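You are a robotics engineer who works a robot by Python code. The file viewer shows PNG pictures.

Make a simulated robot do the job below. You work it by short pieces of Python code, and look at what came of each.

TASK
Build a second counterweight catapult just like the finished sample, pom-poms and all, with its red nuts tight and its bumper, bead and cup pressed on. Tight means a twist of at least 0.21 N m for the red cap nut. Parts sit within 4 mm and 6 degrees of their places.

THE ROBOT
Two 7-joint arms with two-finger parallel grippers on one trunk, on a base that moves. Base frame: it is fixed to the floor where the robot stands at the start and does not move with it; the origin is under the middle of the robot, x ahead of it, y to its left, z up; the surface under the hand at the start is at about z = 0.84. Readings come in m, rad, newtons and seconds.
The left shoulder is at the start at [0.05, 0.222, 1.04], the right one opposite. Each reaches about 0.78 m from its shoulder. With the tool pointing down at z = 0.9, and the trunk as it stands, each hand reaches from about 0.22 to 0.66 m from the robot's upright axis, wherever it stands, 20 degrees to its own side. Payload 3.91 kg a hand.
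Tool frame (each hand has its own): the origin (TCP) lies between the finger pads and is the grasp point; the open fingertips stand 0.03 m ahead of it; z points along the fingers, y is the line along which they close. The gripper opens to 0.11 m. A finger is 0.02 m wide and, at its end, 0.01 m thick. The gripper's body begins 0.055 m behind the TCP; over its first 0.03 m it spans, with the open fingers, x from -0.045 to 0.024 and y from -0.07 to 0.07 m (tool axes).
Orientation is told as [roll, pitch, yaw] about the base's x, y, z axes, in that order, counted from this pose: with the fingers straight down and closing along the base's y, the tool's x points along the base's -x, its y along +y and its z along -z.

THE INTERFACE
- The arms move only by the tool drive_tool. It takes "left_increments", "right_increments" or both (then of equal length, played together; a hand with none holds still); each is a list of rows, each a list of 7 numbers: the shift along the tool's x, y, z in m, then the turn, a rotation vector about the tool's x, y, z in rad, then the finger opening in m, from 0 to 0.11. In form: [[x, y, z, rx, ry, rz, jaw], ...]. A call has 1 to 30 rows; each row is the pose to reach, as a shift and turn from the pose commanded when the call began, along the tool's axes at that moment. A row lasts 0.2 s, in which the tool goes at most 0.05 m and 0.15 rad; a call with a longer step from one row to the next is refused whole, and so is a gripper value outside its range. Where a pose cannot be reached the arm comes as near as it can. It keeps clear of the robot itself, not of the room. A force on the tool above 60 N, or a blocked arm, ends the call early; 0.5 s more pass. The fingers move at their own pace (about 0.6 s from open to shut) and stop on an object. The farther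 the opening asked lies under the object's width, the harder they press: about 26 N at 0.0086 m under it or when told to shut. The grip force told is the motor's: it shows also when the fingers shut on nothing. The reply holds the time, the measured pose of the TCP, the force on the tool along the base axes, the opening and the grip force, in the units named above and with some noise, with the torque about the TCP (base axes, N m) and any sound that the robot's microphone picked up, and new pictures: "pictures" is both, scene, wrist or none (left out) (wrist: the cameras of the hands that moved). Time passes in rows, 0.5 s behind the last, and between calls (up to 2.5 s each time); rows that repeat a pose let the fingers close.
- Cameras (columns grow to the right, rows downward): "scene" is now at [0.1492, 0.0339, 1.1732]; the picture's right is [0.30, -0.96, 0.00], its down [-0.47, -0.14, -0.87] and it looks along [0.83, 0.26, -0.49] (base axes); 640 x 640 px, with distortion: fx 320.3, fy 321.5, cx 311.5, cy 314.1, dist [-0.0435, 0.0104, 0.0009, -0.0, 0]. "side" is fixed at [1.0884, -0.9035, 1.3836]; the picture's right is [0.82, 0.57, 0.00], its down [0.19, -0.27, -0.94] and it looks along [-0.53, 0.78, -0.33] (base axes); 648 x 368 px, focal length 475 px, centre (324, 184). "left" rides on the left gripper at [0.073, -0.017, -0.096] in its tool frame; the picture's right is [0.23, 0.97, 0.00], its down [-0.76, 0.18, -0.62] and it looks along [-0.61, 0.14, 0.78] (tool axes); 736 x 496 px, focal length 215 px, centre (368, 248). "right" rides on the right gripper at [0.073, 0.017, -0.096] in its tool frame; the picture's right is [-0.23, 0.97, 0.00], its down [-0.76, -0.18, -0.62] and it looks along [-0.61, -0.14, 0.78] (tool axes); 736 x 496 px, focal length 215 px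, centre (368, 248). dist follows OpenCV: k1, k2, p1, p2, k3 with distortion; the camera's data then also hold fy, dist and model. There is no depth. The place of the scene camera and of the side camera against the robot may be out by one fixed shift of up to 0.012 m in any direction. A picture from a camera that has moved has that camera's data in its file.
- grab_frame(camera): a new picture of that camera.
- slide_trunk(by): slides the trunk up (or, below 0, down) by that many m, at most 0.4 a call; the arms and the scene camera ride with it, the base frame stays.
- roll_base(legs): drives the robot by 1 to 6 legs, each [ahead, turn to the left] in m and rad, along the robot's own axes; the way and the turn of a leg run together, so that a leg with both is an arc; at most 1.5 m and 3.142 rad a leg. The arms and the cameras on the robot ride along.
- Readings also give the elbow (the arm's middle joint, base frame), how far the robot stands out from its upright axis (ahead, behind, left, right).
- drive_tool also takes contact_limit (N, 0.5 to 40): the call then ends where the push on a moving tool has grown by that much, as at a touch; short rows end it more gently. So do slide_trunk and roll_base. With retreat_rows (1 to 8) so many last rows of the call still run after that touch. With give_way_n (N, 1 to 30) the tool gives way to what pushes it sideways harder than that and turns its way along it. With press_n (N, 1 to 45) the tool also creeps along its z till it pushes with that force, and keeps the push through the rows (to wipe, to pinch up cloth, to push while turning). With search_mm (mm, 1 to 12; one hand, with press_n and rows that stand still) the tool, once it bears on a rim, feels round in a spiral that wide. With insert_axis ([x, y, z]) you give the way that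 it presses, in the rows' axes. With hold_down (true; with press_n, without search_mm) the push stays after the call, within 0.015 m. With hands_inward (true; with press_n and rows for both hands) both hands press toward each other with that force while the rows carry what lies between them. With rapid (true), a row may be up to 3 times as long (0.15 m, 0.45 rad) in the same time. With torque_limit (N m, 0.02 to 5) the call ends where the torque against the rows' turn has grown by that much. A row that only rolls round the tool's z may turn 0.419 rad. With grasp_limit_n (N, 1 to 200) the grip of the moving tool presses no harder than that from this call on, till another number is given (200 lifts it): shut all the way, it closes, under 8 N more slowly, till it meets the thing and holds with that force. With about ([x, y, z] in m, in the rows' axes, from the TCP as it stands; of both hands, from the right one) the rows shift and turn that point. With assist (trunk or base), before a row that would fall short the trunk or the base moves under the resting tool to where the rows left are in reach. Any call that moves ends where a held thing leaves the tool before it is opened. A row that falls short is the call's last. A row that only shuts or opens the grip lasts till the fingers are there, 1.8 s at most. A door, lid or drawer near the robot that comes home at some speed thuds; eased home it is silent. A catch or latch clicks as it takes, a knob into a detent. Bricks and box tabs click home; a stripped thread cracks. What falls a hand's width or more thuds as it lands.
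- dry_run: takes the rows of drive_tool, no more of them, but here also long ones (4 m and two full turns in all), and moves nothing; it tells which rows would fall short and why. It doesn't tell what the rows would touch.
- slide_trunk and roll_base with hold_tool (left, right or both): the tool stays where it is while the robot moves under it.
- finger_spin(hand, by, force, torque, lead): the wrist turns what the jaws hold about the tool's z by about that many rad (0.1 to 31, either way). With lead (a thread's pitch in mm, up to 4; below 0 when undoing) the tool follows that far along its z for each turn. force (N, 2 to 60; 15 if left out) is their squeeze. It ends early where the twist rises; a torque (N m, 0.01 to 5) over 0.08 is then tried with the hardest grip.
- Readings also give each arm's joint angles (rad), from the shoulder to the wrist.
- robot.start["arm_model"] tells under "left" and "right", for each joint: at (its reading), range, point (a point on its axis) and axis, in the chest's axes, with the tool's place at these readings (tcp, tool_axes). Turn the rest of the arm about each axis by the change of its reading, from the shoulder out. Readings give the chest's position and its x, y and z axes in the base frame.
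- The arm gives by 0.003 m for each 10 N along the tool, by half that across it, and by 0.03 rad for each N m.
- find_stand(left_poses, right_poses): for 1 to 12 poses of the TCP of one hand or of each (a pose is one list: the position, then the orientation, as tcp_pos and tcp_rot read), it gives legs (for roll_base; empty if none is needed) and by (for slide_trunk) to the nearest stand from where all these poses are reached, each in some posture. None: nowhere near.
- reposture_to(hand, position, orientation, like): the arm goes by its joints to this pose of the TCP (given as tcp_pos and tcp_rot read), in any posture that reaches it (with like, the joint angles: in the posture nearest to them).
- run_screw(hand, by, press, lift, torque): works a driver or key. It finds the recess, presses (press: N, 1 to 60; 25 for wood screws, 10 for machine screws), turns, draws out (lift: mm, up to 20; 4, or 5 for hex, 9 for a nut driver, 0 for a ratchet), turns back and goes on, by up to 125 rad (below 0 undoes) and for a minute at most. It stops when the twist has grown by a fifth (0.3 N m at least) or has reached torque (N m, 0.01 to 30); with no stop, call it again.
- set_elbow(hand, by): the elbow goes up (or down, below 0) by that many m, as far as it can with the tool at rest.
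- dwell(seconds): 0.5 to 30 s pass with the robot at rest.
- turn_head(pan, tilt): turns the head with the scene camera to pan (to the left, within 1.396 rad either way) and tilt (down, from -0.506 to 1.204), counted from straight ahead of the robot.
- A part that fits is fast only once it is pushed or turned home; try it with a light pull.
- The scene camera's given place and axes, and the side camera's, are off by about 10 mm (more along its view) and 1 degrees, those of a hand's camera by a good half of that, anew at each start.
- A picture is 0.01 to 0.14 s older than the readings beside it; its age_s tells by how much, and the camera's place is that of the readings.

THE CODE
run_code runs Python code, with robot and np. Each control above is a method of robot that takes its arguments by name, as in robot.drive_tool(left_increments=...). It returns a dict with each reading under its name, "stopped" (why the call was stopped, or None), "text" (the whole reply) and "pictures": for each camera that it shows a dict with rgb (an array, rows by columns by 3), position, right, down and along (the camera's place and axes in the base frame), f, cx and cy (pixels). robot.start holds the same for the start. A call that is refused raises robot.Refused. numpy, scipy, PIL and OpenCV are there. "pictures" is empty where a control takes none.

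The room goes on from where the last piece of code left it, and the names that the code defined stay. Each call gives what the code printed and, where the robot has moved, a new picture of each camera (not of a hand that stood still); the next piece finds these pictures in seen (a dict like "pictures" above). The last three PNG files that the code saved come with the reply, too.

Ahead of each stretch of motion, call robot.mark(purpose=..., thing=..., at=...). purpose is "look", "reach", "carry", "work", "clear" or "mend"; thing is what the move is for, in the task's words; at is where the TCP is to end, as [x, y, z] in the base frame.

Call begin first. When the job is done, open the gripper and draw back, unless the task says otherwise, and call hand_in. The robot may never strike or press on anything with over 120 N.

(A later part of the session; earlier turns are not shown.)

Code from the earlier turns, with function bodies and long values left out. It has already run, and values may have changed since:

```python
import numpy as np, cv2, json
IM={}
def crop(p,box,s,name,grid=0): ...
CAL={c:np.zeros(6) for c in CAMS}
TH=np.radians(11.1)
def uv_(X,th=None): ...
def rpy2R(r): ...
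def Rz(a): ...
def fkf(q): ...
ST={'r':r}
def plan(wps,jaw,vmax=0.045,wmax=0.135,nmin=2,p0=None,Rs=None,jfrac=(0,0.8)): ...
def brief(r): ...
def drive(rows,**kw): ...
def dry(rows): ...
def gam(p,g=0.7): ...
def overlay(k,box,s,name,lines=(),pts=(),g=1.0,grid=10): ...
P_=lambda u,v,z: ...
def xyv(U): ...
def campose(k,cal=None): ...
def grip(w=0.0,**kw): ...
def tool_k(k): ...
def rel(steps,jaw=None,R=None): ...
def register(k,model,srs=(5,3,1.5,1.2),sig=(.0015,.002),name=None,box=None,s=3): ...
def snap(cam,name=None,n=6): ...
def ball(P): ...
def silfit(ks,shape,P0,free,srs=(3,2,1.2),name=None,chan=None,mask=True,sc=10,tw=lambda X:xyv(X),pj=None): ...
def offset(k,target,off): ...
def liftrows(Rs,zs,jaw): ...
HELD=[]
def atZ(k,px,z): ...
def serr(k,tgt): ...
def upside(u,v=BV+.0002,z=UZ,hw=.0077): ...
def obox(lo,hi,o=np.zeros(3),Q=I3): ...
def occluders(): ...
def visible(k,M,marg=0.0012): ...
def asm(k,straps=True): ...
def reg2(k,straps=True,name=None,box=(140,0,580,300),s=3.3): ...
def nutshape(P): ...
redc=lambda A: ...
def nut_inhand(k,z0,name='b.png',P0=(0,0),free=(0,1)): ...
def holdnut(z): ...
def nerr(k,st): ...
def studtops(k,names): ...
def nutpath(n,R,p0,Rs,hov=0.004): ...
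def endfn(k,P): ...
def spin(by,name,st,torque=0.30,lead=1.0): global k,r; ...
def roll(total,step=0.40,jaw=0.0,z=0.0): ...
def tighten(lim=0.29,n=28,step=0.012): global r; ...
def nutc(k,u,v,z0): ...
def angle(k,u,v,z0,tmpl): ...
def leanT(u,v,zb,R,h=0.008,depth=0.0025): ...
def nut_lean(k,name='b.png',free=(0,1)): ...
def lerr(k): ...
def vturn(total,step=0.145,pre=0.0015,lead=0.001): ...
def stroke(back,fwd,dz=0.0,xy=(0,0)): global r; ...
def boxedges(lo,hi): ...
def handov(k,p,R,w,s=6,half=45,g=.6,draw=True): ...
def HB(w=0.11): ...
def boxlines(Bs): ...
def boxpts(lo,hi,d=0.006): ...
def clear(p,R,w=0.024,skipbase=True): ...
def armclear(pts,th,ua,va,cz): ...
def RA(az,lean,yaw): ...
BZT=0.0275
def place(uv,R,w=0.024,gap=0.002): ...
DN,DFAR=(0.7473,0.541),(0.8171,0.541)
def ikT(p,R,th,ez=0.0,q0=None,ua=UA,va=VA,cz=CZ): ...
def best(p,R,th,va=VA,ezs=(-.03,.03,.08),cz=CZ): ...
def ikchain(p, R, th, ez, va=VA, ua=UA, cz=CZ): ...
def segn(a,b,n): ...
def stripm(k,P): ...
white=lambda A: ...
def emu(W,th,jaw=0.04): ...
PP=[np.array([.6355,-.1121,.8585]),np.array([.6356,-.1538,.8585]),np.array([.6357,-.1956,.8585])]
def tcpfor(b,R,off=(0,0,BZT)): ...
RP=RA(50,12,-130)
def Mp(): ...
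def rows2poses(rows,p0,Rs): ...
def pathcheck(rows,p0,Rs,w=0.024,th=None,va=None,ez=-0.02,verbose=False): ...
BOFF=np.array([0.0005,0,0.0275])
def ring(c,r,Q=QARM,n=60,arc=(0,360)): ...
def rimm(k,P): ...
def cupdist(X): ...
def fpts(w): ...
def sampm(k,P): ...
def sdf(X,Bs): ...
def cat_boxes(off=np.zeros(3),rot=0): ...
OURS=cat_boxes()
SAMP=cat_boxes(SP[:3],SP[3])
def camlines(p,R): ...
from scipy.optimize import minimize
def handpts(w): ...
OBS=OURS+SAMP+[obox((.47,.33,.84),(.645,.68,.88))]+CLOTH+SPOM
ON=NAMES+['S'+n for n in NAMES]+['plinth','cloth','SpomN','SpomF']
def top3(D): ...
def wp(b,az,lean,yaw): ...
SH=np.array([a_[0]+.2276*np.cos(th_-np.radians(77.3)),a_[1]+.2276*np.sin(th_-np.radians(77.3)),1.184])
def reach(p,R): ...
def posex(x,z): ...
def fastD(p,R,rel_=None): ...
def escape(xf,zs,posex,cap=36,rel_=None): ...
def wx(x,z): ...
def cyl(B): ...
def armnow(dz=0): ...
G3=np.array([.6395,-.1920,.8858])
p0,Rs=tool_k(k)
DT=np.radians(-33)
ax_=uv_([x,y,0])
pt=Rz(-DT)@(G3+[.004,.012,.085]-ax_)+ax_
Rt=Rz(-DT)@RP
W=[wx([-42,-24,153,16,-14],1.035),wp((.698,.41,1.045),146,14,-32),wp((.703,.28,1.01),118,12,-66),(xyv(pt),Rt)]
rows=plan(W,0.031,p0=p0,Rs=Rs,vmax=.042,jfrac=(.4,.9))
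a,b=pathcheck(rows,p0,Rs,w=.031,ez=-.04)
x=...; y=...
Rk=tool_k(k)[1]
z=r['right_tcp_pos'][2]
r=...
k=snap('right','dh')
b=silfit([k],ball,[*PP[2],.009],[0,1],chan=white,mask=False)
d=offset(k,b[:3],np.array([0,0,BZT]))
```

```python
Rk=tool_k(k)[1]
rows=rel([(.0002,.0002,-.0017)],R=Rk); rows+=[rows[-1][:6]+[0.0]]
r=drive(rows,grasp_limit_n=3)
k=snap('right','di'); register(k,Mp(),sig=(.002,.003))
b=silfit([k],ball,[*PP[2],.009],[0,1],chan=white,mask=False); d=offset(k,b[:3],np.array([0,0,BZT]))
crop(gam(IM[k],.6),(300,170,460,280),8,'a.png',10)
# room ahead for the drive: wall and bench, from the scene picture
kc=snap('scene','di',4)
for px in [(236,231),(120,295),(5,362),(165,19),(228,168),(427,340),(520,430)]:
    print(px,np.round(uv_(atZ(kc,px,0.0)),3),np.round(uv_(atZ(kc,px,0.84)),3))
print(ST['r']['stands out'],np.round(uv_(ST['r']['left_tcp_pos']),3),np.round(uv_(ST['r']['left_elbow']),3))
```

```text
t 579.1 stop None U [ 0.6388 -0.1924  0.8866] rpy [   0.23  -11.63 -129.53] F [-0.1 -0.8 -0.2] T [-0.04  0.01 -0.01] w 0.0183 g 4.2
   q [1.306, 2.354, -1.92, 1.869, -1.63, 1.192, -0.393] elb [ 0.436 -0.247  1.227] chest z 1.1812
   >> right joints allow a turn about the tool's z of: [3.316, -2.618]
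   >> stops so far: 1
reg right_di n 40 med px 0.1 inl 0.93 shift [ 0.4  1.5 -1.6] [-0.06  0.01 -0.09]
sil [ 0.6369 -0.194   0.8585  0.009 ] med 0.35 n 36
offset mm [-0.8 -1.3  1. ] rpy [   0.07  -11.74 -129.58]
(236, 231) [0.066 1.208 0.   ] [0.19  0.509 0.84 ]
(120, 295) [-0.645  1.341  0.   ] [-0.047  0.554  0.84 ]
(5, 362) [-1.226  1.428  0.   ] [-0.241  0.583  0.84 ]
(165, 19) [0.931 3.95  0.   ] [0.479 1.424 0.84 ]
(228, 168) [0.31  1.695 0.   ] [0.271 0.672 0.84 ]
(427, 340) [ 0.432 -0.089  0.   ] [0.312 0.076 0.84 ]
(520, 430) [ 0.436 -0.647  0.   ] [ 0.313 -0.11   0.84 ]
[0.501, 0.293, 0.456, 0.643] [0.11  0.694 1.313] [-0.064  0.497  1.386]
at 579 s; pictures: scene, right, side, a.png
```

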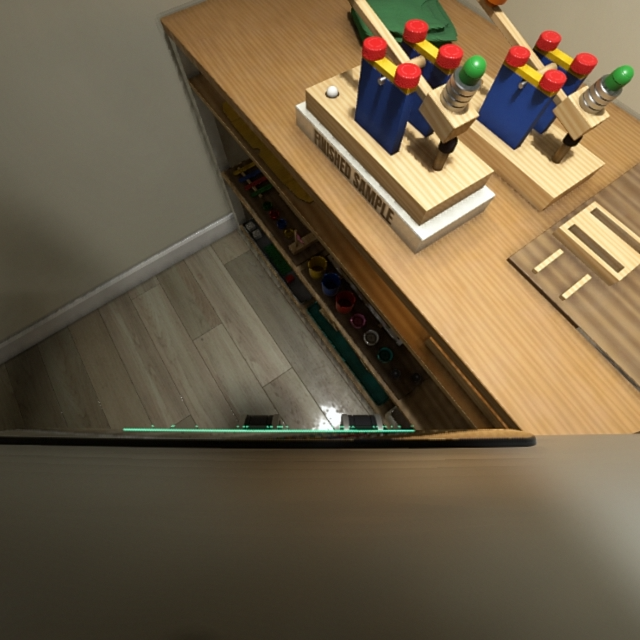

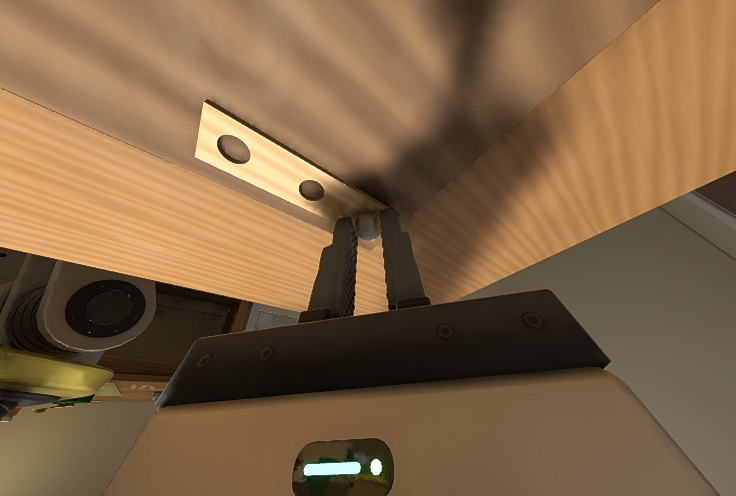

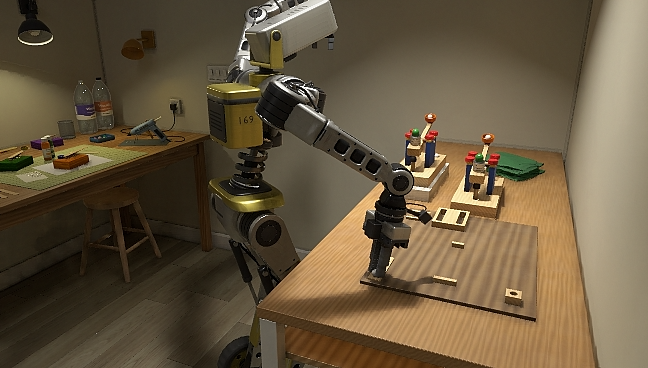

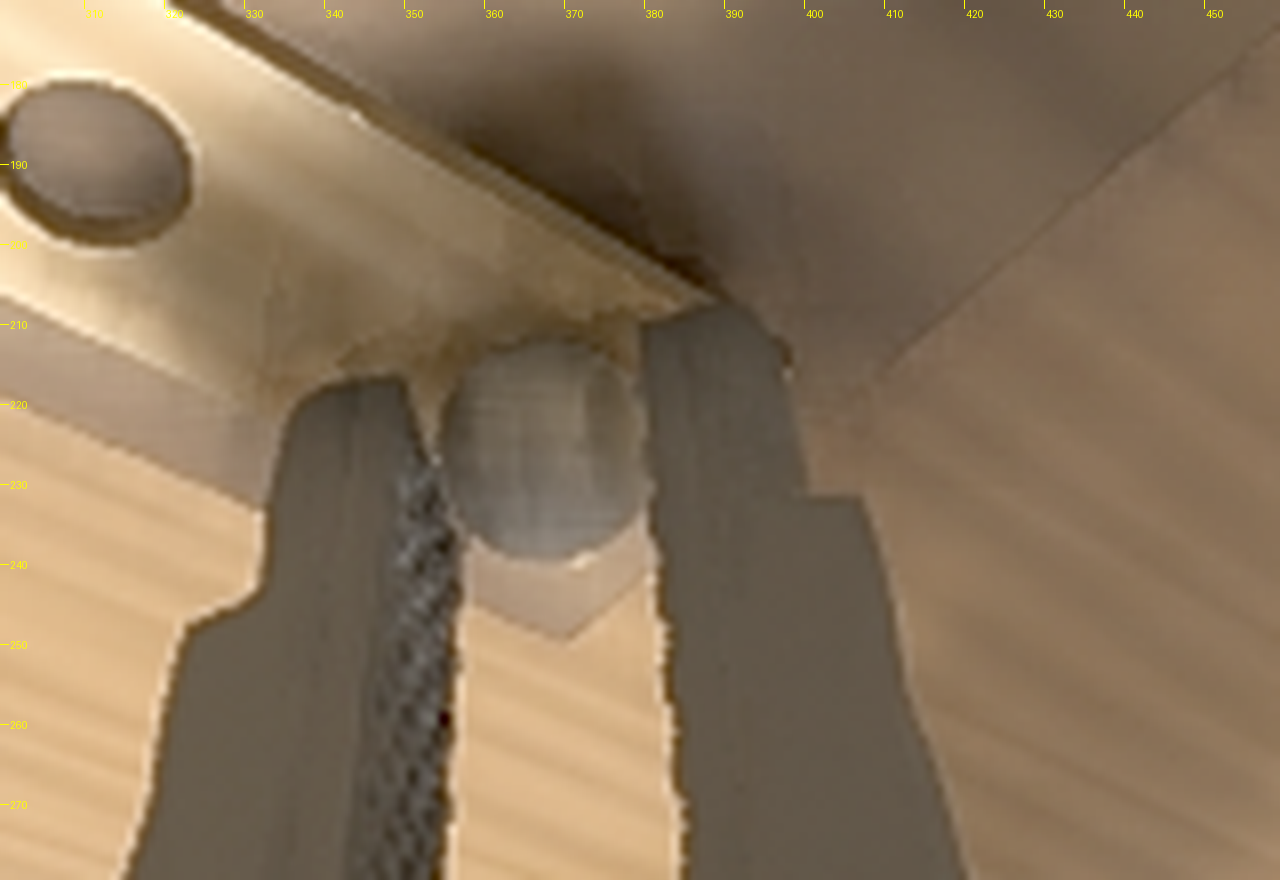

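```python
L=[]
for u in (.30,.35,.40,.45): L.append((xyv(np.c_[np.full(30,u),np.linspace(-.1,1.4,30),np.full(30,.84)]),(0,255,255)))
for v in (1.0,1.2,1.4): L.append((xyv(np.c_[np.linspace(-.9,.6,30),np.full(30,v),np.zeros(30)]),(255,255,0)))
for u in (.3,.4,.5): L.append((xyv(np.c_[np.full(30,u),np.linspace(-.3,1.4,30),np.zeros(30)]),(255,0,255)))
overlay(kc,(0,0,640,450),2.4,'a.png',L+boxlines([B[:4] for B in SAMP[:3]]),g=.6,grid=20)
C,R=campose(kc); print(uv_(C),IM[kc]['position'],CAL['scene'])
```

```text
[0.2167 0.2049 1.2607] [0.1614 0.2423 1.2501] [ 0.0107 -0.0086 -0.008  -0.0065 -0.0102  0.005 ]
at 579 s; pictures: a.png
```

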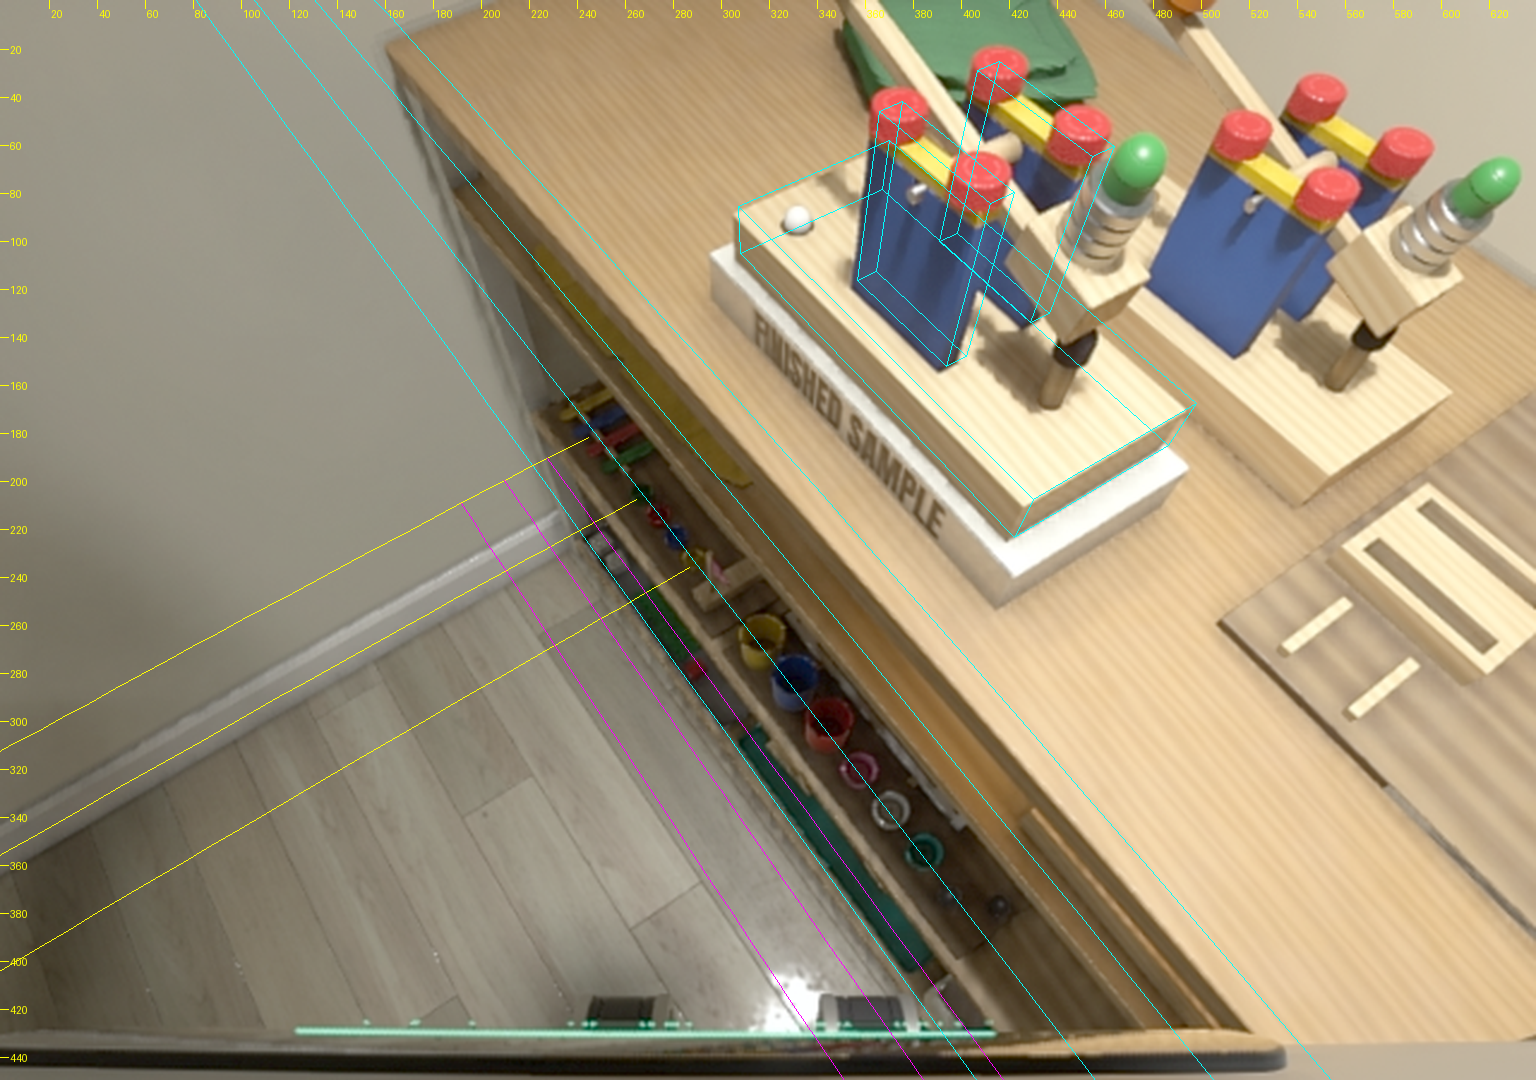

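```python
OBS[ON.index('cloth')]=obox((.76,.68,.84),(1.0,.98,.90))
def setSH(va,th=90,ua=.146):
    global SH
    t=np.radians(th-77.3); SH=np.array([ua+.2276*np.cos(t),va+.2276*np.sin(t),1.182])
setSH(.44)
res=[]
for az in range(-10,41,5):
    for lean in (22,24,26,28,30,32):
        for dy in (-10,-5,0,5,10):
            yaw=az-180+dy; R=RA(az,lean,yaw); p,zb=place(DFAR,R)
            if reach(p,R)>.570: continue
            D,fb=clear(p,R); res.append((D.min(),az,lean,yaw,top3(D),round(zb,4),round(reach(p,R),3)))
res.sort(key=lambda r:-r[0])
for r_ in res[:12]: print(r_[1:])
RF=RA(5,28,-175); pF,zb=place(DFAR,RF)
for va in (.38,.42,.46,.50):
    s=f'va{va}'
    for ez in (-.10,-.08,-.06,-.03,0):
        q,e,m,DA,X,d=ikT(pF,RF,90,ez,np.array([1.4,1.2,-1.3,.7,-1.8,1.6,1.0]),ua=.146,va=va,cz=1.182); s+=f' | {ez} {DA.min()*1e3:.0f}{ON[DA.argmin()]} m{m.min():.2f}/{m.argmin()+1}'
    print(s,round(d,3),np.round(q,2))
```

```text
(15, 30, -175, [('cup', 23), ('beam', 27), ('n4', 29), ('upF', 29)], np.float64(0.8867), np.float64(0.57))
(20, 30, -170, [('cup', 22), ('beam', 25), ('n4', 33), ('upF', 34)], np.float64(0.8867), np.float64(0.568))
(20, 30, -165, [('cup', 21), ('beam', 25), ('n4', 35), ('upF', 36)], np.float64(0.8858), np.float64(0.569))
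(5, 28, -175, [('n4', 21), ('cup', 21), ('upF', 21), ('beam', 26)], np.float64(0.8847), np.float64(0.564))
(10, 28, -180, [('cup', 20), ('n4', 23), ('upF', 23), ('beam', 26)], np.float64(0.8864), np.float64(0.564))
(35, 32, -155, [('cup', 20), ('beam', 22), ('upF', 45), ('n4', 50)], np.float64(0.8871), np.float64(0.567))
(10, 28, -175, [('cup', 20), ('n4', 23), ('upF', 24), ('beam', 25)], np.float64(0.8856), np.float64(0.564))
(25, 30, -165, [('cup', 20), ('beam', 23), ('n4', 38), ('upF', 38)], np.float64(0.8867), np.float64(0.566))
(20, 30, -160, [('cup', 20), ('beam', 24), ('n4', 38), ('upF', 39)], np.float64(0.8849), np.float64(0.569))
(15, 30, -155, [('cup', 20), ('beam', 26), ('n4', 40), ('upF', 41)], np.float64(0.8867), np.float64(0.57))
(25, 30, -160, [('cup', 20), ('beam', 23), ('n4', 40), ('upF', 41)], np.float64(0.8858), np.float64(0.566))
(10, 28, -170, [('cup', 20), ('beam', 24), ('n4', 26), ('upF', 26)], np.float64(0.8847), np.float64(0.564))
va0.38 | -0.1 51Sbead m0.34/6 | -0.08 51Sbead m0.34/6 | -0.06 51Sbead m0.34/6 | -0.03 51Sbead m0.34/6 | 0 51Sbead m0.34/6 0.573 [ 0.97  1.57 -1.69  0.57 -0.77  1.66  0.34]
va0.42 | -0.1 -7Sbead m-0.05/6 | -0.08 3Sbead m0.04/6 | -0.06 18Sbead m0.13/6 | -0.03 41Sbead m0.21/3 | 0 58cup m0.39/6 0.566 [ 1.08  1.67 -1.88  0.67 -0.72  1.62  0.29]
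va0.46 | -0.1 1Sn3 m-0.05/6 | -0.08 10Sbead m0.04/6 | -0.06 23Sbead m0.13/6 | -0.03 46Sbead m0.25/6 | 0 57cup m0.38/6 0.562 [ 1.35  1.77 -2.07  0.72 -0.83  1.63  0.26]
va0.5 | -0.1 -1Sn3 m-0.06/6 | -0.08 19Sn3 m0.03/6 | -0.06 32Sbead m0.12/6 | -0.03 47cup m0.24/6 | 0 55cup m0.37/6 0.561 [ 1.42  1.85 -2.12  0.74 -0.88  1.64  0.21]
at 579 s; pictures: none, as the robot has not moved
```

```python
RF=RA(10,28,-173); pF,zb=place(DFAR,RF)
robot.mark(purpose='carry',thing='pom-pom',at=[float(x) for x in xyv(pF)])
p0,Rs=tool_k(k); pu=uv_(p0)
W=[(xyv(pu+[0,0,.02]),Rs),(xyv(pu+[.02,-.01,.10]),RA(50,6,-152)),(P_(.706,-.222,1.10),RA(150,4,-205))]
rows=plan(W,0.0,p0=p0,Rs=Rs,vmax=.04); rows=liftrows(Rs,[.002],0.0)+rows; d=dry(rows)
if 'every row is in reach' in d['text']:
    r=drive(rows); HELD[:]=[ball([0,0,.0275,.010])]
    x,y,h=r['robot x, y, heading']; a=uv_([x,y,0]); t,Rt,pts,ax=fkf(np.array(r['right_joint angles']))
    pt=uv_(r['right_tcp_pos'])-a; Rt=rpy2R(r['right_tcp_rot']); th0=h-TH
    for th,dv in [(70,0),(80,0),(90,0),(90,.1),(90,.15),(90,.2),(90,.25),(90,.3),(90,.34),(90,.37)]:
        Q=Rz(np.radians(th)-th0); p=Q@pt+a+[0,dv,0]; D,fb=clear(p,Q@Rt,.018); DA,X=armclear(pts,np.radians(th),a[0],a[1]+dv,r['chest position'][2])
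        print(th,dv,np.round(p,3),top3(D)[:2],top3(DA)[:2])
```

```text
dry: 14 every row is in reach
t 582.2 stop None U [ 0.7076 -0.2227  1.0997] rpy [  0.57   4.07 155.  ] F [ 0.1 -0.1 -0.2] T [-0.02 -0.01  0.  ] w 0.0182 g 4.0
   q [1.117, 2.487, -1.286, 1.613, -1.264, 1.499, 0.585] elb [ 0.409 -0.238  1.288] chest z 1.1832
   >> right joints allow a turn about the tool's z of: [2.443, -3.491]
   >> stops so far: 1
70 0 [ 0.776 -0.071  1.1  ] [('bead', 356), ('block', 379)] [('Sbead', 319), ('Sblock', 333)]
80 0 [0.8   0.041 1.1  ] [('bead', 259), ('block', 278)] [('Sbead', 287), ('Sblock', 303)]
90 0 [0.804 0.156 1.1  ] [('bead', 154), ('block', 178)] [('Sbead', 261), ('Sblock', 279)]
90 0.1 [0.804 0.256 1.1  ] [('bead', 70), ('block', 118)] [('Sbead', 200), ('Sblock', 224)]
90 0.15 [0.804 0.306 1.1  ] [('bead', 50), ('n3', 98)] [('Sbead', 177), ('Sn1', 201)]
90 0.2 [0.804 0.356 1.1  ] [('bead', 47), ('n3', 82)] [('Sbead', 159), ('Sn1', 178)]
90 0.25 [0.804 0.406 1.1  ] [('bead', 60), ('n3', 81)] [('Sbead', 145), ('Sn1', 162)]
90 0.3 [0.804 0.456 1.1  ] [('cup', 74), ('n4', 81)] [('Sbead', 137), ('Sn1', 153)]
90 0.34 [0.804 0.496 1.1  ] [('cup', 51), ('beam', 79)] [('Sbead', 135), ('Sn1', 149)]
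90 0.37 [0.804 0.526 1.1  ] [('cup', 44), ('beam', 72)] [('Sbead', 136), ('Sn1', 149)]
at 582 s; pictures: scene, right, side
```

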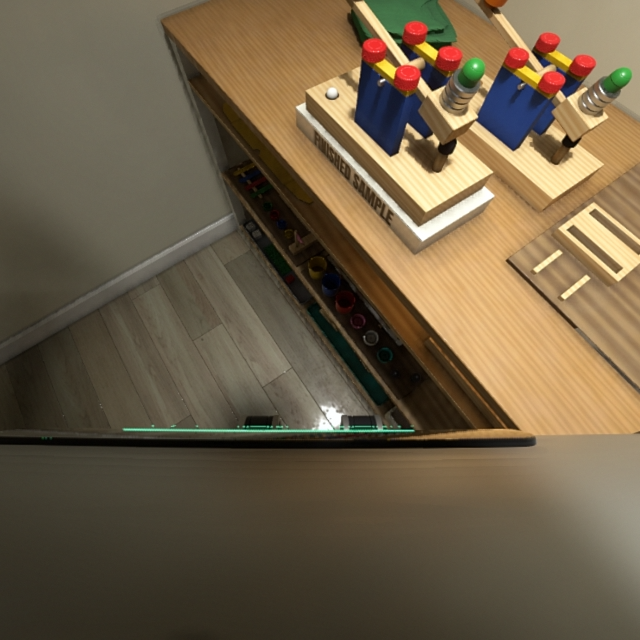

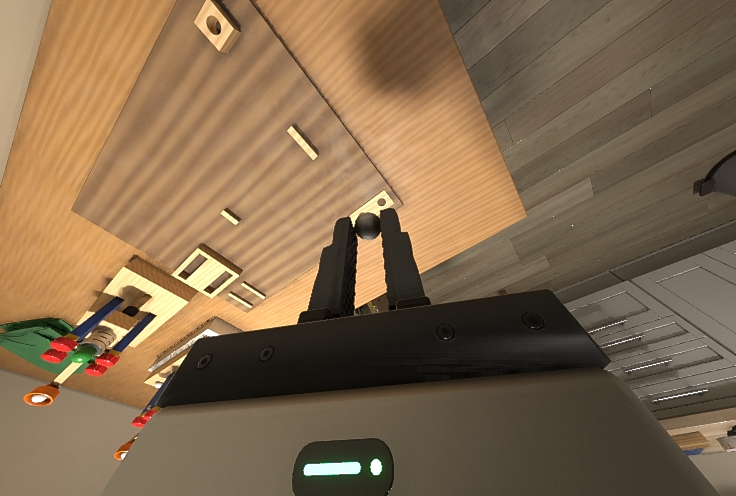

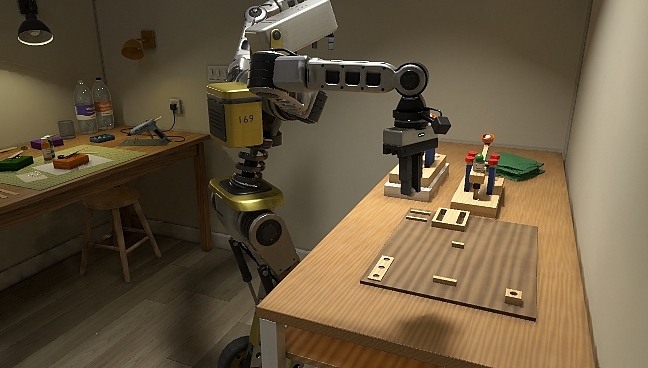

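```python
r=robot.roll_base(legs=[[0,float(np.radians(34.6))],[0.34,0]]); ST['r']=r; brief(r)
x,y,h=r['robot x, y, heading']; print(uv_([x,y,0]),np.degrees(h-TH))
k=snap('right','dj'); 
overlay(k,(100,0,636,330),3,'a.png',boxlines([B[:4] for B in OURS[:4]]),g=.8,grid=20)
```

```text
t 590.0 stop stopped in leg 2: the robot was blocked (the scanner: something stands in the base's way); the commanded pose is now the measured one U [0.8044 0.3974 1.0991] rpy [   0.11    4.01 -170.84] F [-0.6  0.3 -0.5] T [0.   0.   0.02] w 0.0182 g 3.8
   q [1.122, 2.491, -1.288, 1.611, -1.26, 1.496, 0.578] elb [0.568 0.217 1.286] chest z 1.1847
   >> stops so far: 2
   >> stopped in leg 2: the robot was blocked (the scanner: something stands in the base's way); the commanded pose is now the measured one
[0.1484 0.3707 0.    ] 89.91245928156414
at 590 s; pictures: scene, right, left, side, a.png
```

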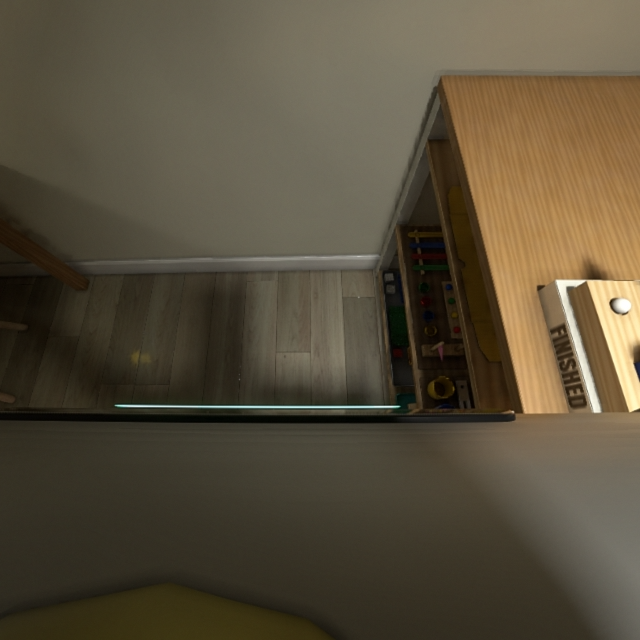

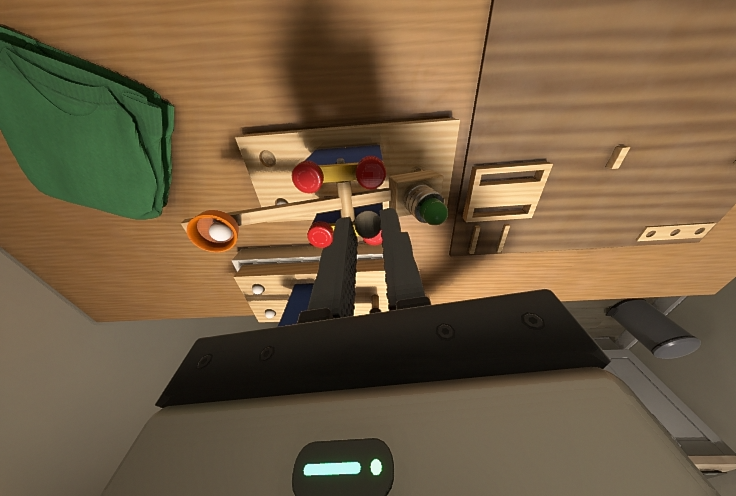

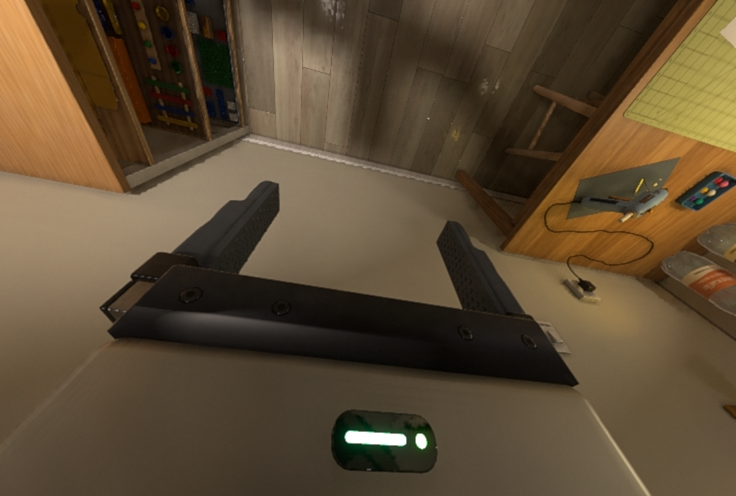

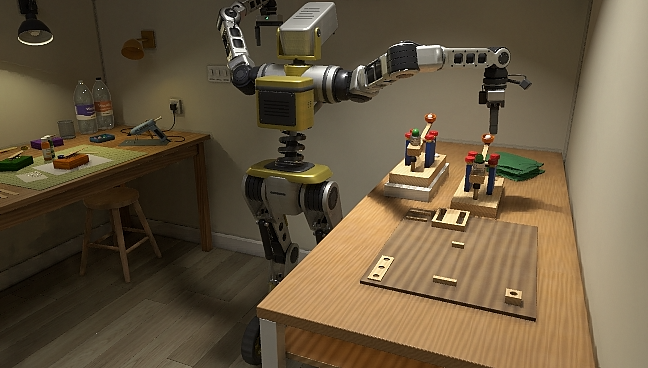

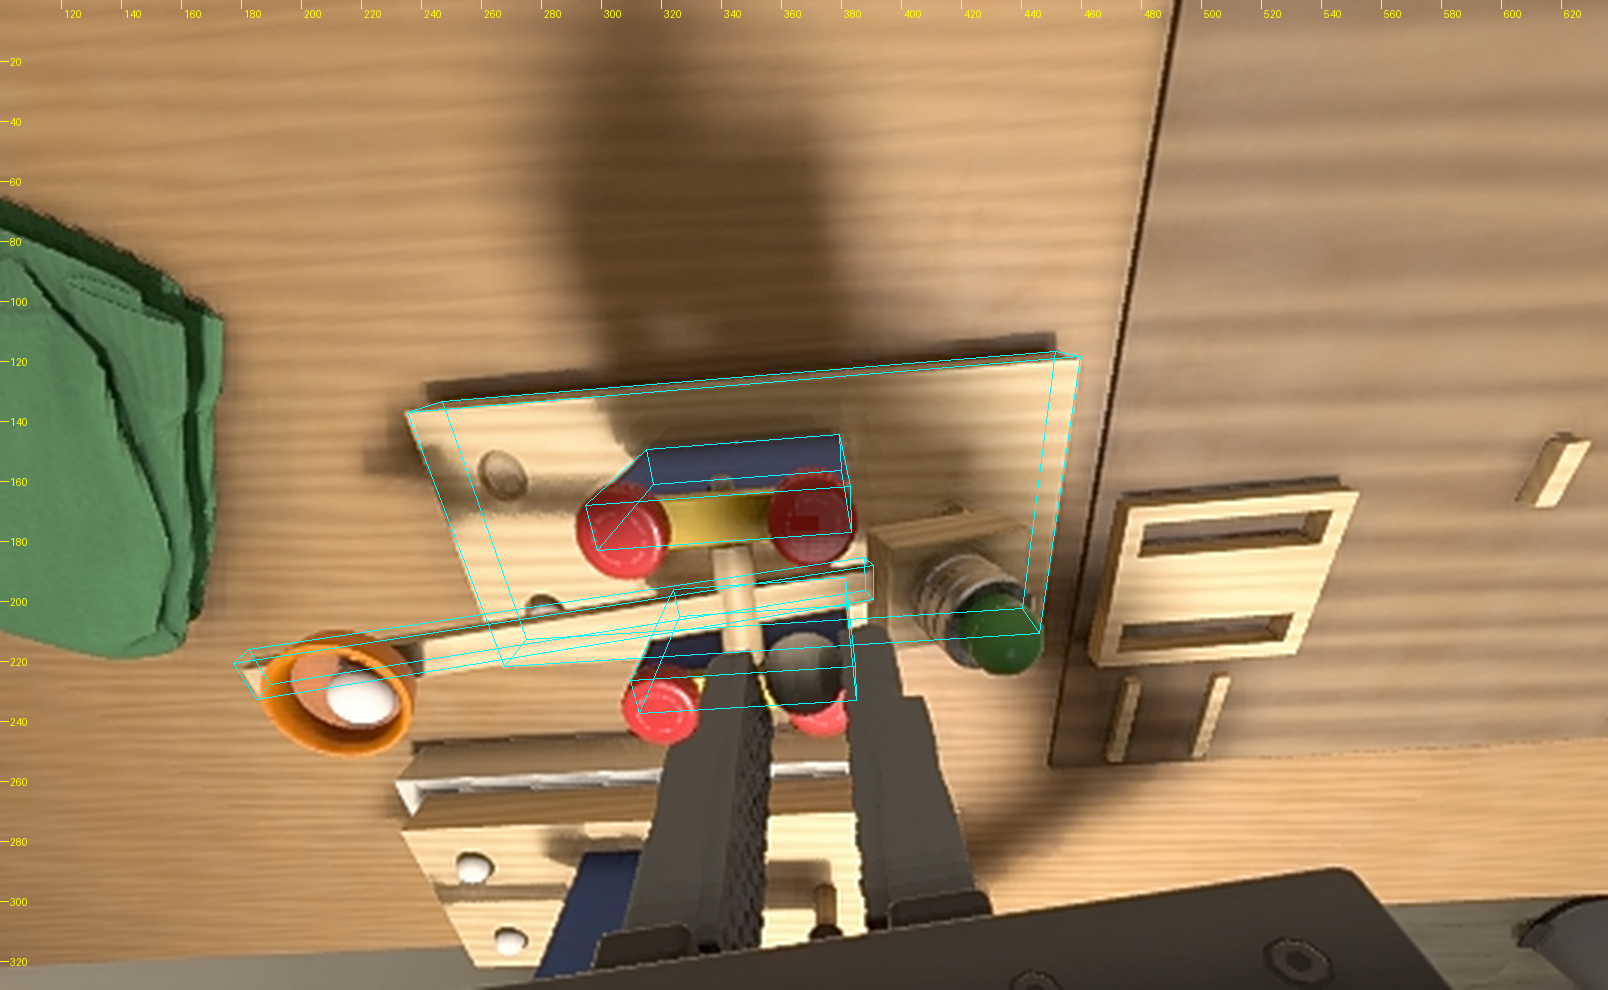

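```python
reg2(k); print(uv_(tool_k(k)[0]))
x,y,h=ST['r']['robot x, y, heading']; a_=uv_([x,y,0]); setSH(a_[1],np.degrees(h-TH),a_[0]); SH[2]=ST['r']['chest position'][2]
t,Rt,pts,ax=fkf(np.array(ST['r']['right_joint angles'])); print('check reach',np.linalg.norm(pts[5]-pts[1]),reach(uv_(ST['r']['right_tcp_pos']),rpy2R(ST['r']['right_tcp_rot'])), np.linalg.norm(pts[3]-pts[1])+np.linalg.norm(pts[5]-pts[3]))
res=[]
for az in range(-10,21,5):
    for lean in (22,24,25,26,27,28):
        for dy in (-10,-5,0,5,10):
            yaw=az-180+dy; R=RA(az,lean,yaw); p,zb=place(DFAR,R)
            D,fb=clear(p,R); res.append((D.min(),az,lean,yaw,top3(D),round(zb,4),round(reach(p,R),3)))
for lim in (.562,.568,.574):
    L=sorted([r_ for r_ in res if r_[-1]<=lim],key=lambda r:-r[0])
    for r_ in L[:4]: print(lim,r_[1:])
```

```text
reg right_dj n 251 med px 0.16 inl 0.95 shift [ 0.2  0.1 -1.7] [-0.04 -0.02  0.12]
[0.805  0.3967 1.0993]
check reach 0.4345762181171799 0.4340780717317089 0.5869650216138929
0.562 (0, 25, -190, [('n4', 16), ('cup', 17), ('upF', 17), ('beam', 19)], np.float64(0.8859), np.float64(0.561))
0.562 (0, 25, -175, [('cup', 15), ('upF', 15), ('n4', 15), ('beam', 21)], np.float64(0.8851), np.float64(0.561))
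0.562 (0, 24, -190, [('cup', 15), ('n4', 15), ('upF', 17), ('beam', 18)], np.float64(0.8857), np.float64(0.558))
0.562 (5, 24, -180, [('cup', 15), ('n4', 16), ('upF', 16), ('beam', 20)], np.float64(0.8849), np.float64(0.559))
0.568 (5, 26, -185, [('n4', 18), ('cup', 18), ('upF', 19), ('beam', 22)], np.float64(0.886), np.float64(0.566))
0.568 (5, 26, -180, [('n4', 18), ('upF', 18), ('cup', 18), ('beam', 23)], np.float64(0.8853), np.float64(0.566))
0.568 (5, 26, -175, [('cup', 18), ('n4', 19), ('upF', 19), ('beam', 22)], np.float64(0.8844), np.float64(0.566))
0.568 (0, 27, -175, [('n4', 17), ('upF', 17), ('cup', 18), ('beam', 24)], np.float64(0.8854), np.float64(0.568))
0.574 (5, 28, -175, [('n4', 21), ('cup', 21), ('upF', 21), ('beam', 26)], np.float64(0.8847), np.float64(0.574))
0.574 (10, 28, -180, [('cup', 20), ('n4', 23), ('upF', 23), ('beam', 26)], np.float64(0.8864), np.float64(0.574))
0.574 (10, 28, -175, [('cup', 20), ('n4', 23), ('upF', 24), ('beam', 25)], np.float64(0.8856), np.float64(0.574))
0.574 (5, 28, -180, [('n4', 19), ('upF', 20), ('cup', 21), ('beam', 26)], np.float64(0.8856), np.float64(0.573))
at 590 s; pictures: none, as the robot has not moved
```

```python
RELF=[ON.index(n) for n in ('upF','beam','cup','n4','n3','axle')]
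def posef(x,z): R=RA(*x[2:]); return tcpfor([DFAR[0]+x[0]*1e-3,DFAR[1]+x[1]*1e-3,z],R,BOFF),R
def escape2(xf,zs,cap=38):
    xs=[np.array(xf,float)]
    for z0,z in zip(zs[:-1],zs[1:]):
        xp=xs[-1]; st=(z-z0)*1e3
        def f(x):
            p,R=posef(x,z); D=fastD(p,R,RELF); sm=-2.5*np.log(np.exp(-D/2.5).sum()+np.exp(-cap/2.5))
            return -sm+((x-xp)**2*[1,1,.5,3,.8]).sum()*.2/st+(max(0,reach(p,R)-.564)*1e3)**2*.5
        so=minimize(f,xp,method='BFGS',options=dict(maxiter=20,eps=.1,gtol=.01)); xs.append(so.x)
        p,R=posef(so.x,z); print(z,np.round(so.x,1),np.round(p,3),top3(clear(p,R,.018)[0]),round(reach(p,R),3))
    return xs
ZS=[.885,.897,.915,.935,.955,.98,1.005,1.03]
XF=escape2([0,0,5,26,-175],ZS)
```

```text
0.897 [  10.8    2.1    5.2   23.1 -180. ] [0.838 0.544 0.922] [('cup', 18), ('n4', 22), ('upF', 26), ('beam', 28)] 0.564
0.915 [  33.6   -0.2    0.5   18.2 -180.6] [0.859 0.541 0.941] [('cup', 30), ('n4', 33), ('upF', 43), ('beam', 45)] 0.564
0.935 [  47.    -1.6   -1.2   15.2 -182.1] [0.871 0.539 0.962] [('cup', 39), ('n4', 50), ('upF', 54), ('beam', 61)] 0.564
0.955 [  47.2   -1.6   -1.2   15.4 -182.2] [0.871 0.539 0.982] [('cup', 46), ('n4', 53), ('upF', 54), ('beam', 67)] 0.564
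0.98 [  47.2   -1.6   -1.2   15.4 -182.2] [0.871 0.539 1.007] [('n4', 55), ('cup', 55), ('upF', 57), ('beam', 63)] 0.563
1.005 [  47.1   -1.6   -1.2   15.2 -182.2] [0.871 0.539 1.032] [('cup', 51), ('n4', 59), ('beam', 65), ('upF', 65)] 0.563
1.03 [  46.9   -1.8   -1.4   14.8 -182.3] [0.871 0.539 1.057] [('cup', 51), ('n4', 71), ('beam', 71), ('upF', 80)] 0.564
at 590 s; pictures: none, as the robot has not moved
```

```python
def wf(x,z): p,R=posef(np.array(x,float),z); return xyv(p),R
p0,Rs=tool_k(k)
W=[(P_(.842,.47,1.085),RA(0,5,-176)),wf([42,-12,0,13,-180],1.02),wf([44,-2,0,15,-181],.98),wf([44,-1,0,15.5,-181],.95)]
rows=plan(W,0.0,p0=p0,Rs=Rs,vmax=.032)
a,b=pathcheck(rows,p0,Rs,w=.018,ez=-.045,verbose=True); d=dry(rows)
if a>.03 and b>.02 and 'every row is in reach' in d['text']:
    r=drive(rows); armnow()
    k=snap('right','dk'); reg2(k,name='a.png',box=(100,0,636,330),s=3); offset(k,[DFAR[0]+.044,DFAR[1]-.001,.95],BOFF)
```

```text
0 [0.81  0.405 1.099] 61 bead base 192.5 arm 77 Sbead d0.442
1 [0.82  0.425 1.097] 76 bead base 190.5 arm 66 Sbead d0.459
2 [0.833 0.451 1.091] 73 n4 base 184.2 arm 54 Sbead d0.482
3 [0.845 0.477 1.083] 61 cup base 175.8 arm 44 Sbead d0.504
4 [0.855 0.502 1.071] 48 cup base 164.3 arm 36 Sbead d0.526
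5 [0.863 0.524 1.054] 44 cup base 147.5 arm 32 Sbead d0.546
6 [0.867 0.536 1.027] 47 cup base 121.2 arm 31 Sbead d0.556
7 [0.868 0.539 1.   ] 52 n4 base 95.5 arm 31 Sbead d0.560
8 [0.868 0.54  0.984] 44 cup base 79.2 arm 31 Sbead d0.561
9 [0.868 0.54  0.977] 41 cup base 72.6 arm 31 Sbead d0.562
hand (np.float64(0.0409), 'cup', 9) arm (np.float64(0.0306), 'Sbead', 6) rows 10
dry: 10 every row is in reach
t 592.5 stop None U [0.8684 0.5409 0.975 ] rpy [  0.17 -15.41 178.85] F [0.5 0.  0. ] T [0.01 0.01 0.03] w 0.0182 g 3.9
   q [0.808, 1.705, -1.211, 0.71, -1.059, 1.618, 0.565] elb [0.67  0.405 1.203] chest z 1.1847
   >> right joints allow a turn about the tool's z of: [2.443, -3.491]
   >> stops so far: 2
arm [('Sbead', 75), ('Sn1', 113), ('Sn3', 118), ('cup', 121)] [0.668 0.409 1.205] [0.919 0.544 1.159]
reg right_dk n 191 med px 0.11 inl 0.86 shift [ 1.1  0.7 -1.1] [-0.04  0.    0.08]
offset mm [ 1.  -0.2 -1.3] rpy [  0.19 -15.42 179.02]
at 592 s; pictures: scene, right, side, a.png
```

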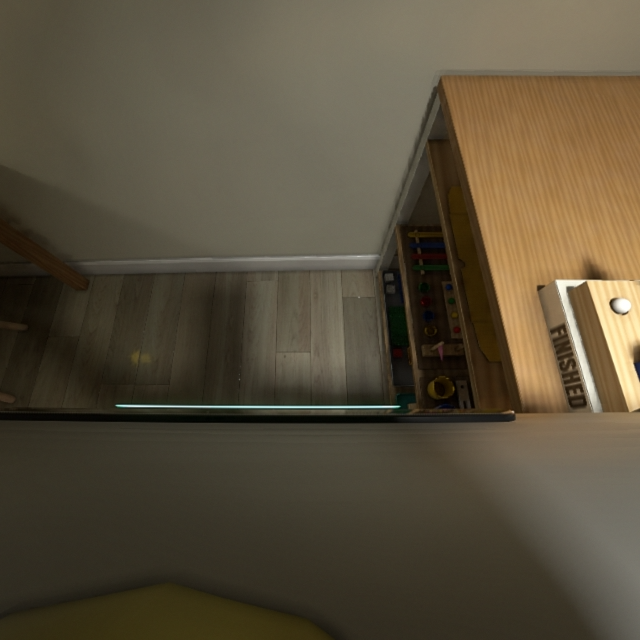

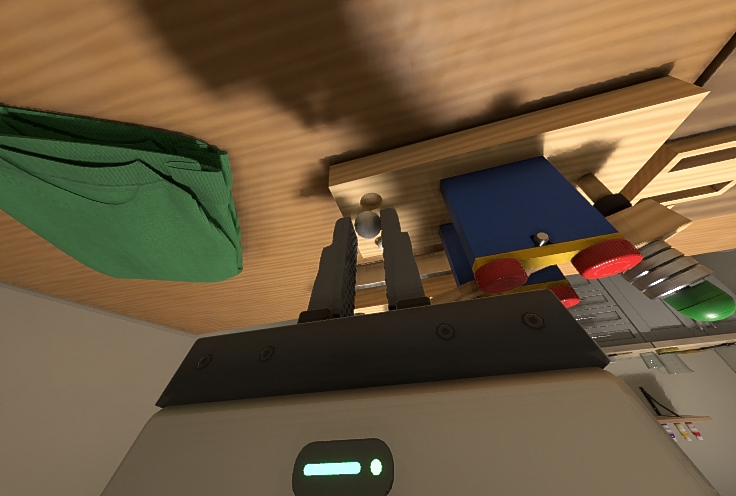

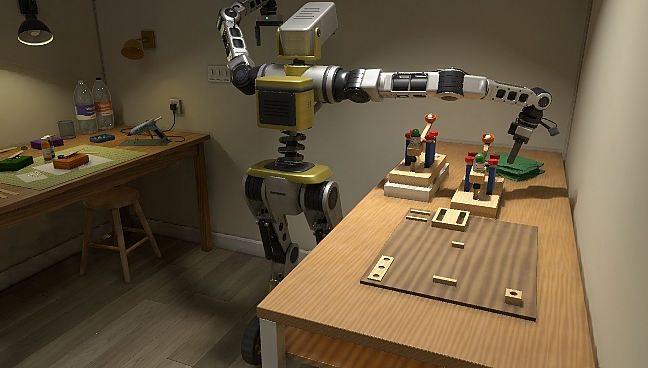

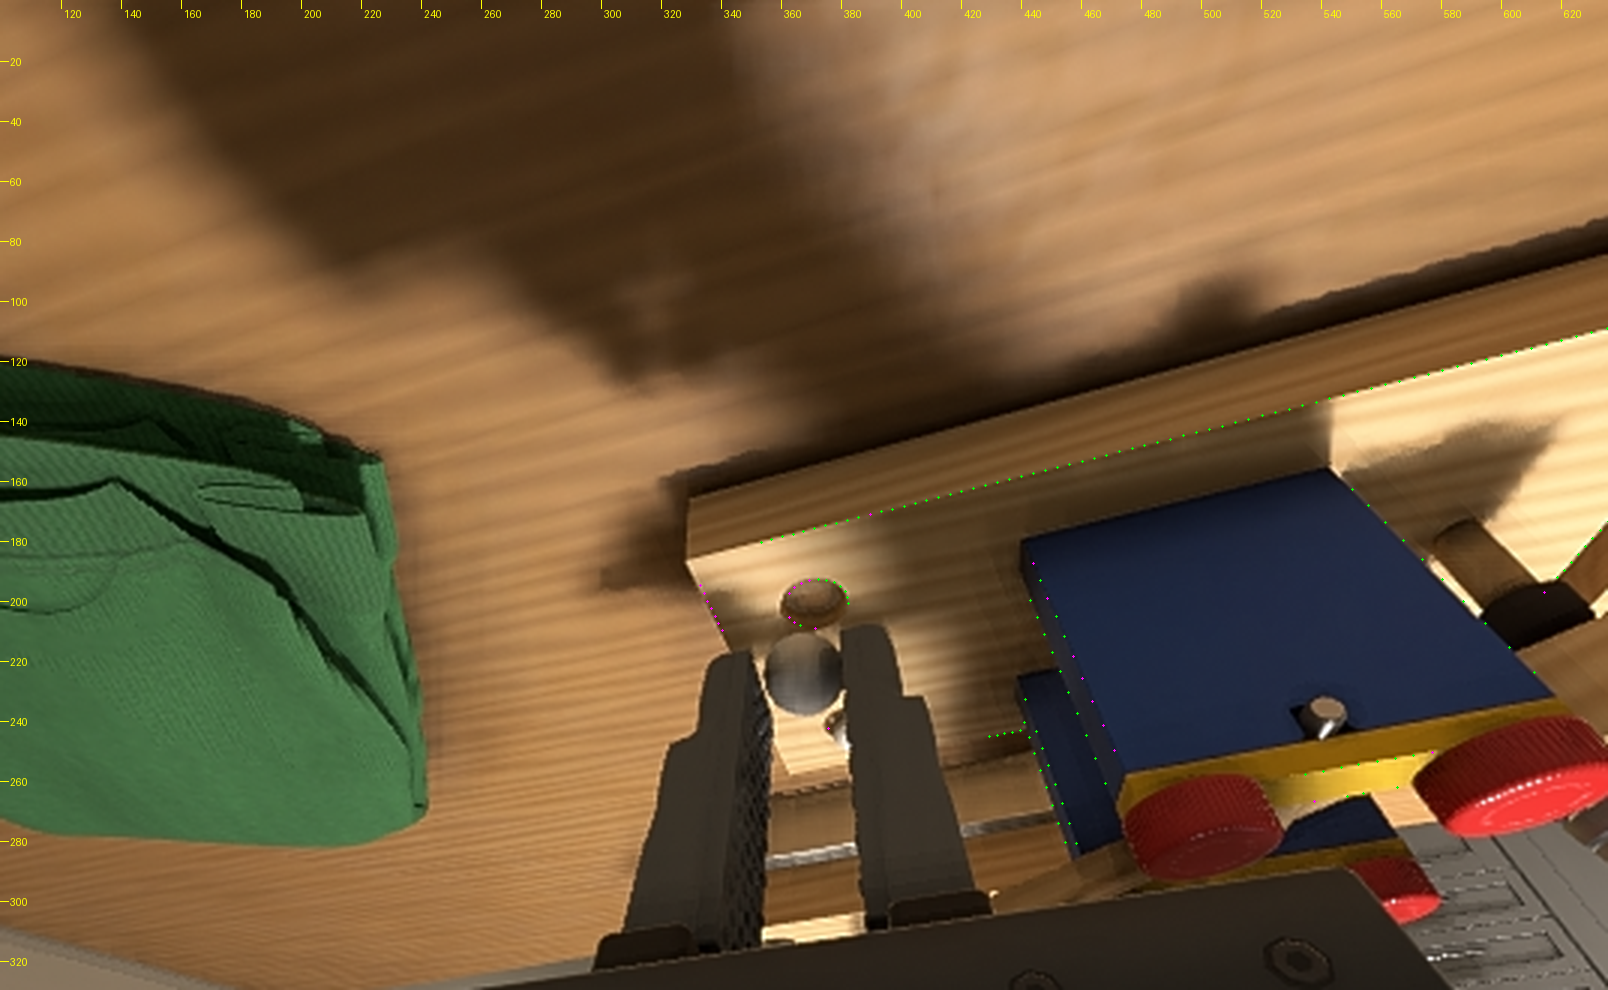

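```python
p0,Rs=tool_k(k)
WF=[([40,-1,0,16.5,-181],.925),([24,0,2,20.3,-179],.905),([6,.7,4.6,25,-176],.893)]
rows=plan([wf(*w) for w in WF],0.0,p0=p0,Rs=Rs,vmax=.012,wmax=.04)
a,b=pathcheck(rows,p0,Rs,w=.018,ez=-.03,verbose=True); d=dry(rows)
if a>.015 and b>.02 and 'every row is in reach' in d['text']:
    r=drive(rows,contact_limit=3); armnow()
    k=snap('right','dl'); reg2(k,name='a.png',box=(250,100,600,310),s=4.5); offset(k,[DFAR[0],DFAR[1],.8845],BOFF)
    p,R=tool_k(k); D,fb=clear(uv_(p),R,.024); print(top3(D),fb)
```

```text
0 [0.869 0.54  0.971] 39 cup base 67.7 arm 42 Sbead d0.562
1 [0.867 0.54  0.963] 36 cup base 58.9 arm 42 Sbead d0.563
2 [0.864 0.54  0.951] 34 cup base 47.2 arm 42 Sbead d0.563
3 [0.859 0.541 0.941] 30 cup base 35.4 arm 42 Sbead d0.563
4 [0.852 0.541 0.933] 25 cup base 25.2 arm 42 Sbead d0.564
5 [0.845 0.542 0.926] 21 cup base 18.2 arm 42 Sbead d0.565
6 [0.839 0.542 0.921] 19 cup base 13.5 arm 42 Sbead d0.566
7 [0.836 0.542 0.919] 18 cup base 11.5 arm 42 Sbead d0.566
8 [0.834 0.543 0.918] 17 cup base 10.8 arm 41 Sbead d0.567
hand (np.float64(0.0173), 'cup', 8) arm (np.float64(0.0415), 'Sbead', 8) rows 9
dry: 9 every row is in reach
t 595.8 stop None U [0.8329 0.5425 0.9207] rpy [   0.29  -24.81 -176.11] F [-0.2 -0.9 -0.4] T [-0.02 -0.02  0.02] w 0.0182 g 3.7
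   q [0.747, 1.611, -1.375, 0.67, -0.85, 1.613, 0.436] elb [0.668 0.428 1.182] chest z 1.1847
   >> right joints allow a turn about the tool's z of: [2.443, -3.316]
   >> stops so far: 2
arm [('Sbead', 60), ('cup', 68), ('Sn3', 98), ('beam', 99)] [0.669 0.428 1.182] [0.913 0.553 1.093]
reg right_dl n 102 med px 0.16 inl 0.83 shift [ 1.4 -0.6 -1.6] [-0.01 -0.13  0.01]
offset mm [4.9 0.1 9.2] rpy [   0.26  -24.62 -176.13]
[('cup', 15), ('n4', 19), ('upF', 21), ('beam', 24)] 0.011566971869012788
at 596 s; pictures: scene, right, side, a.png
```

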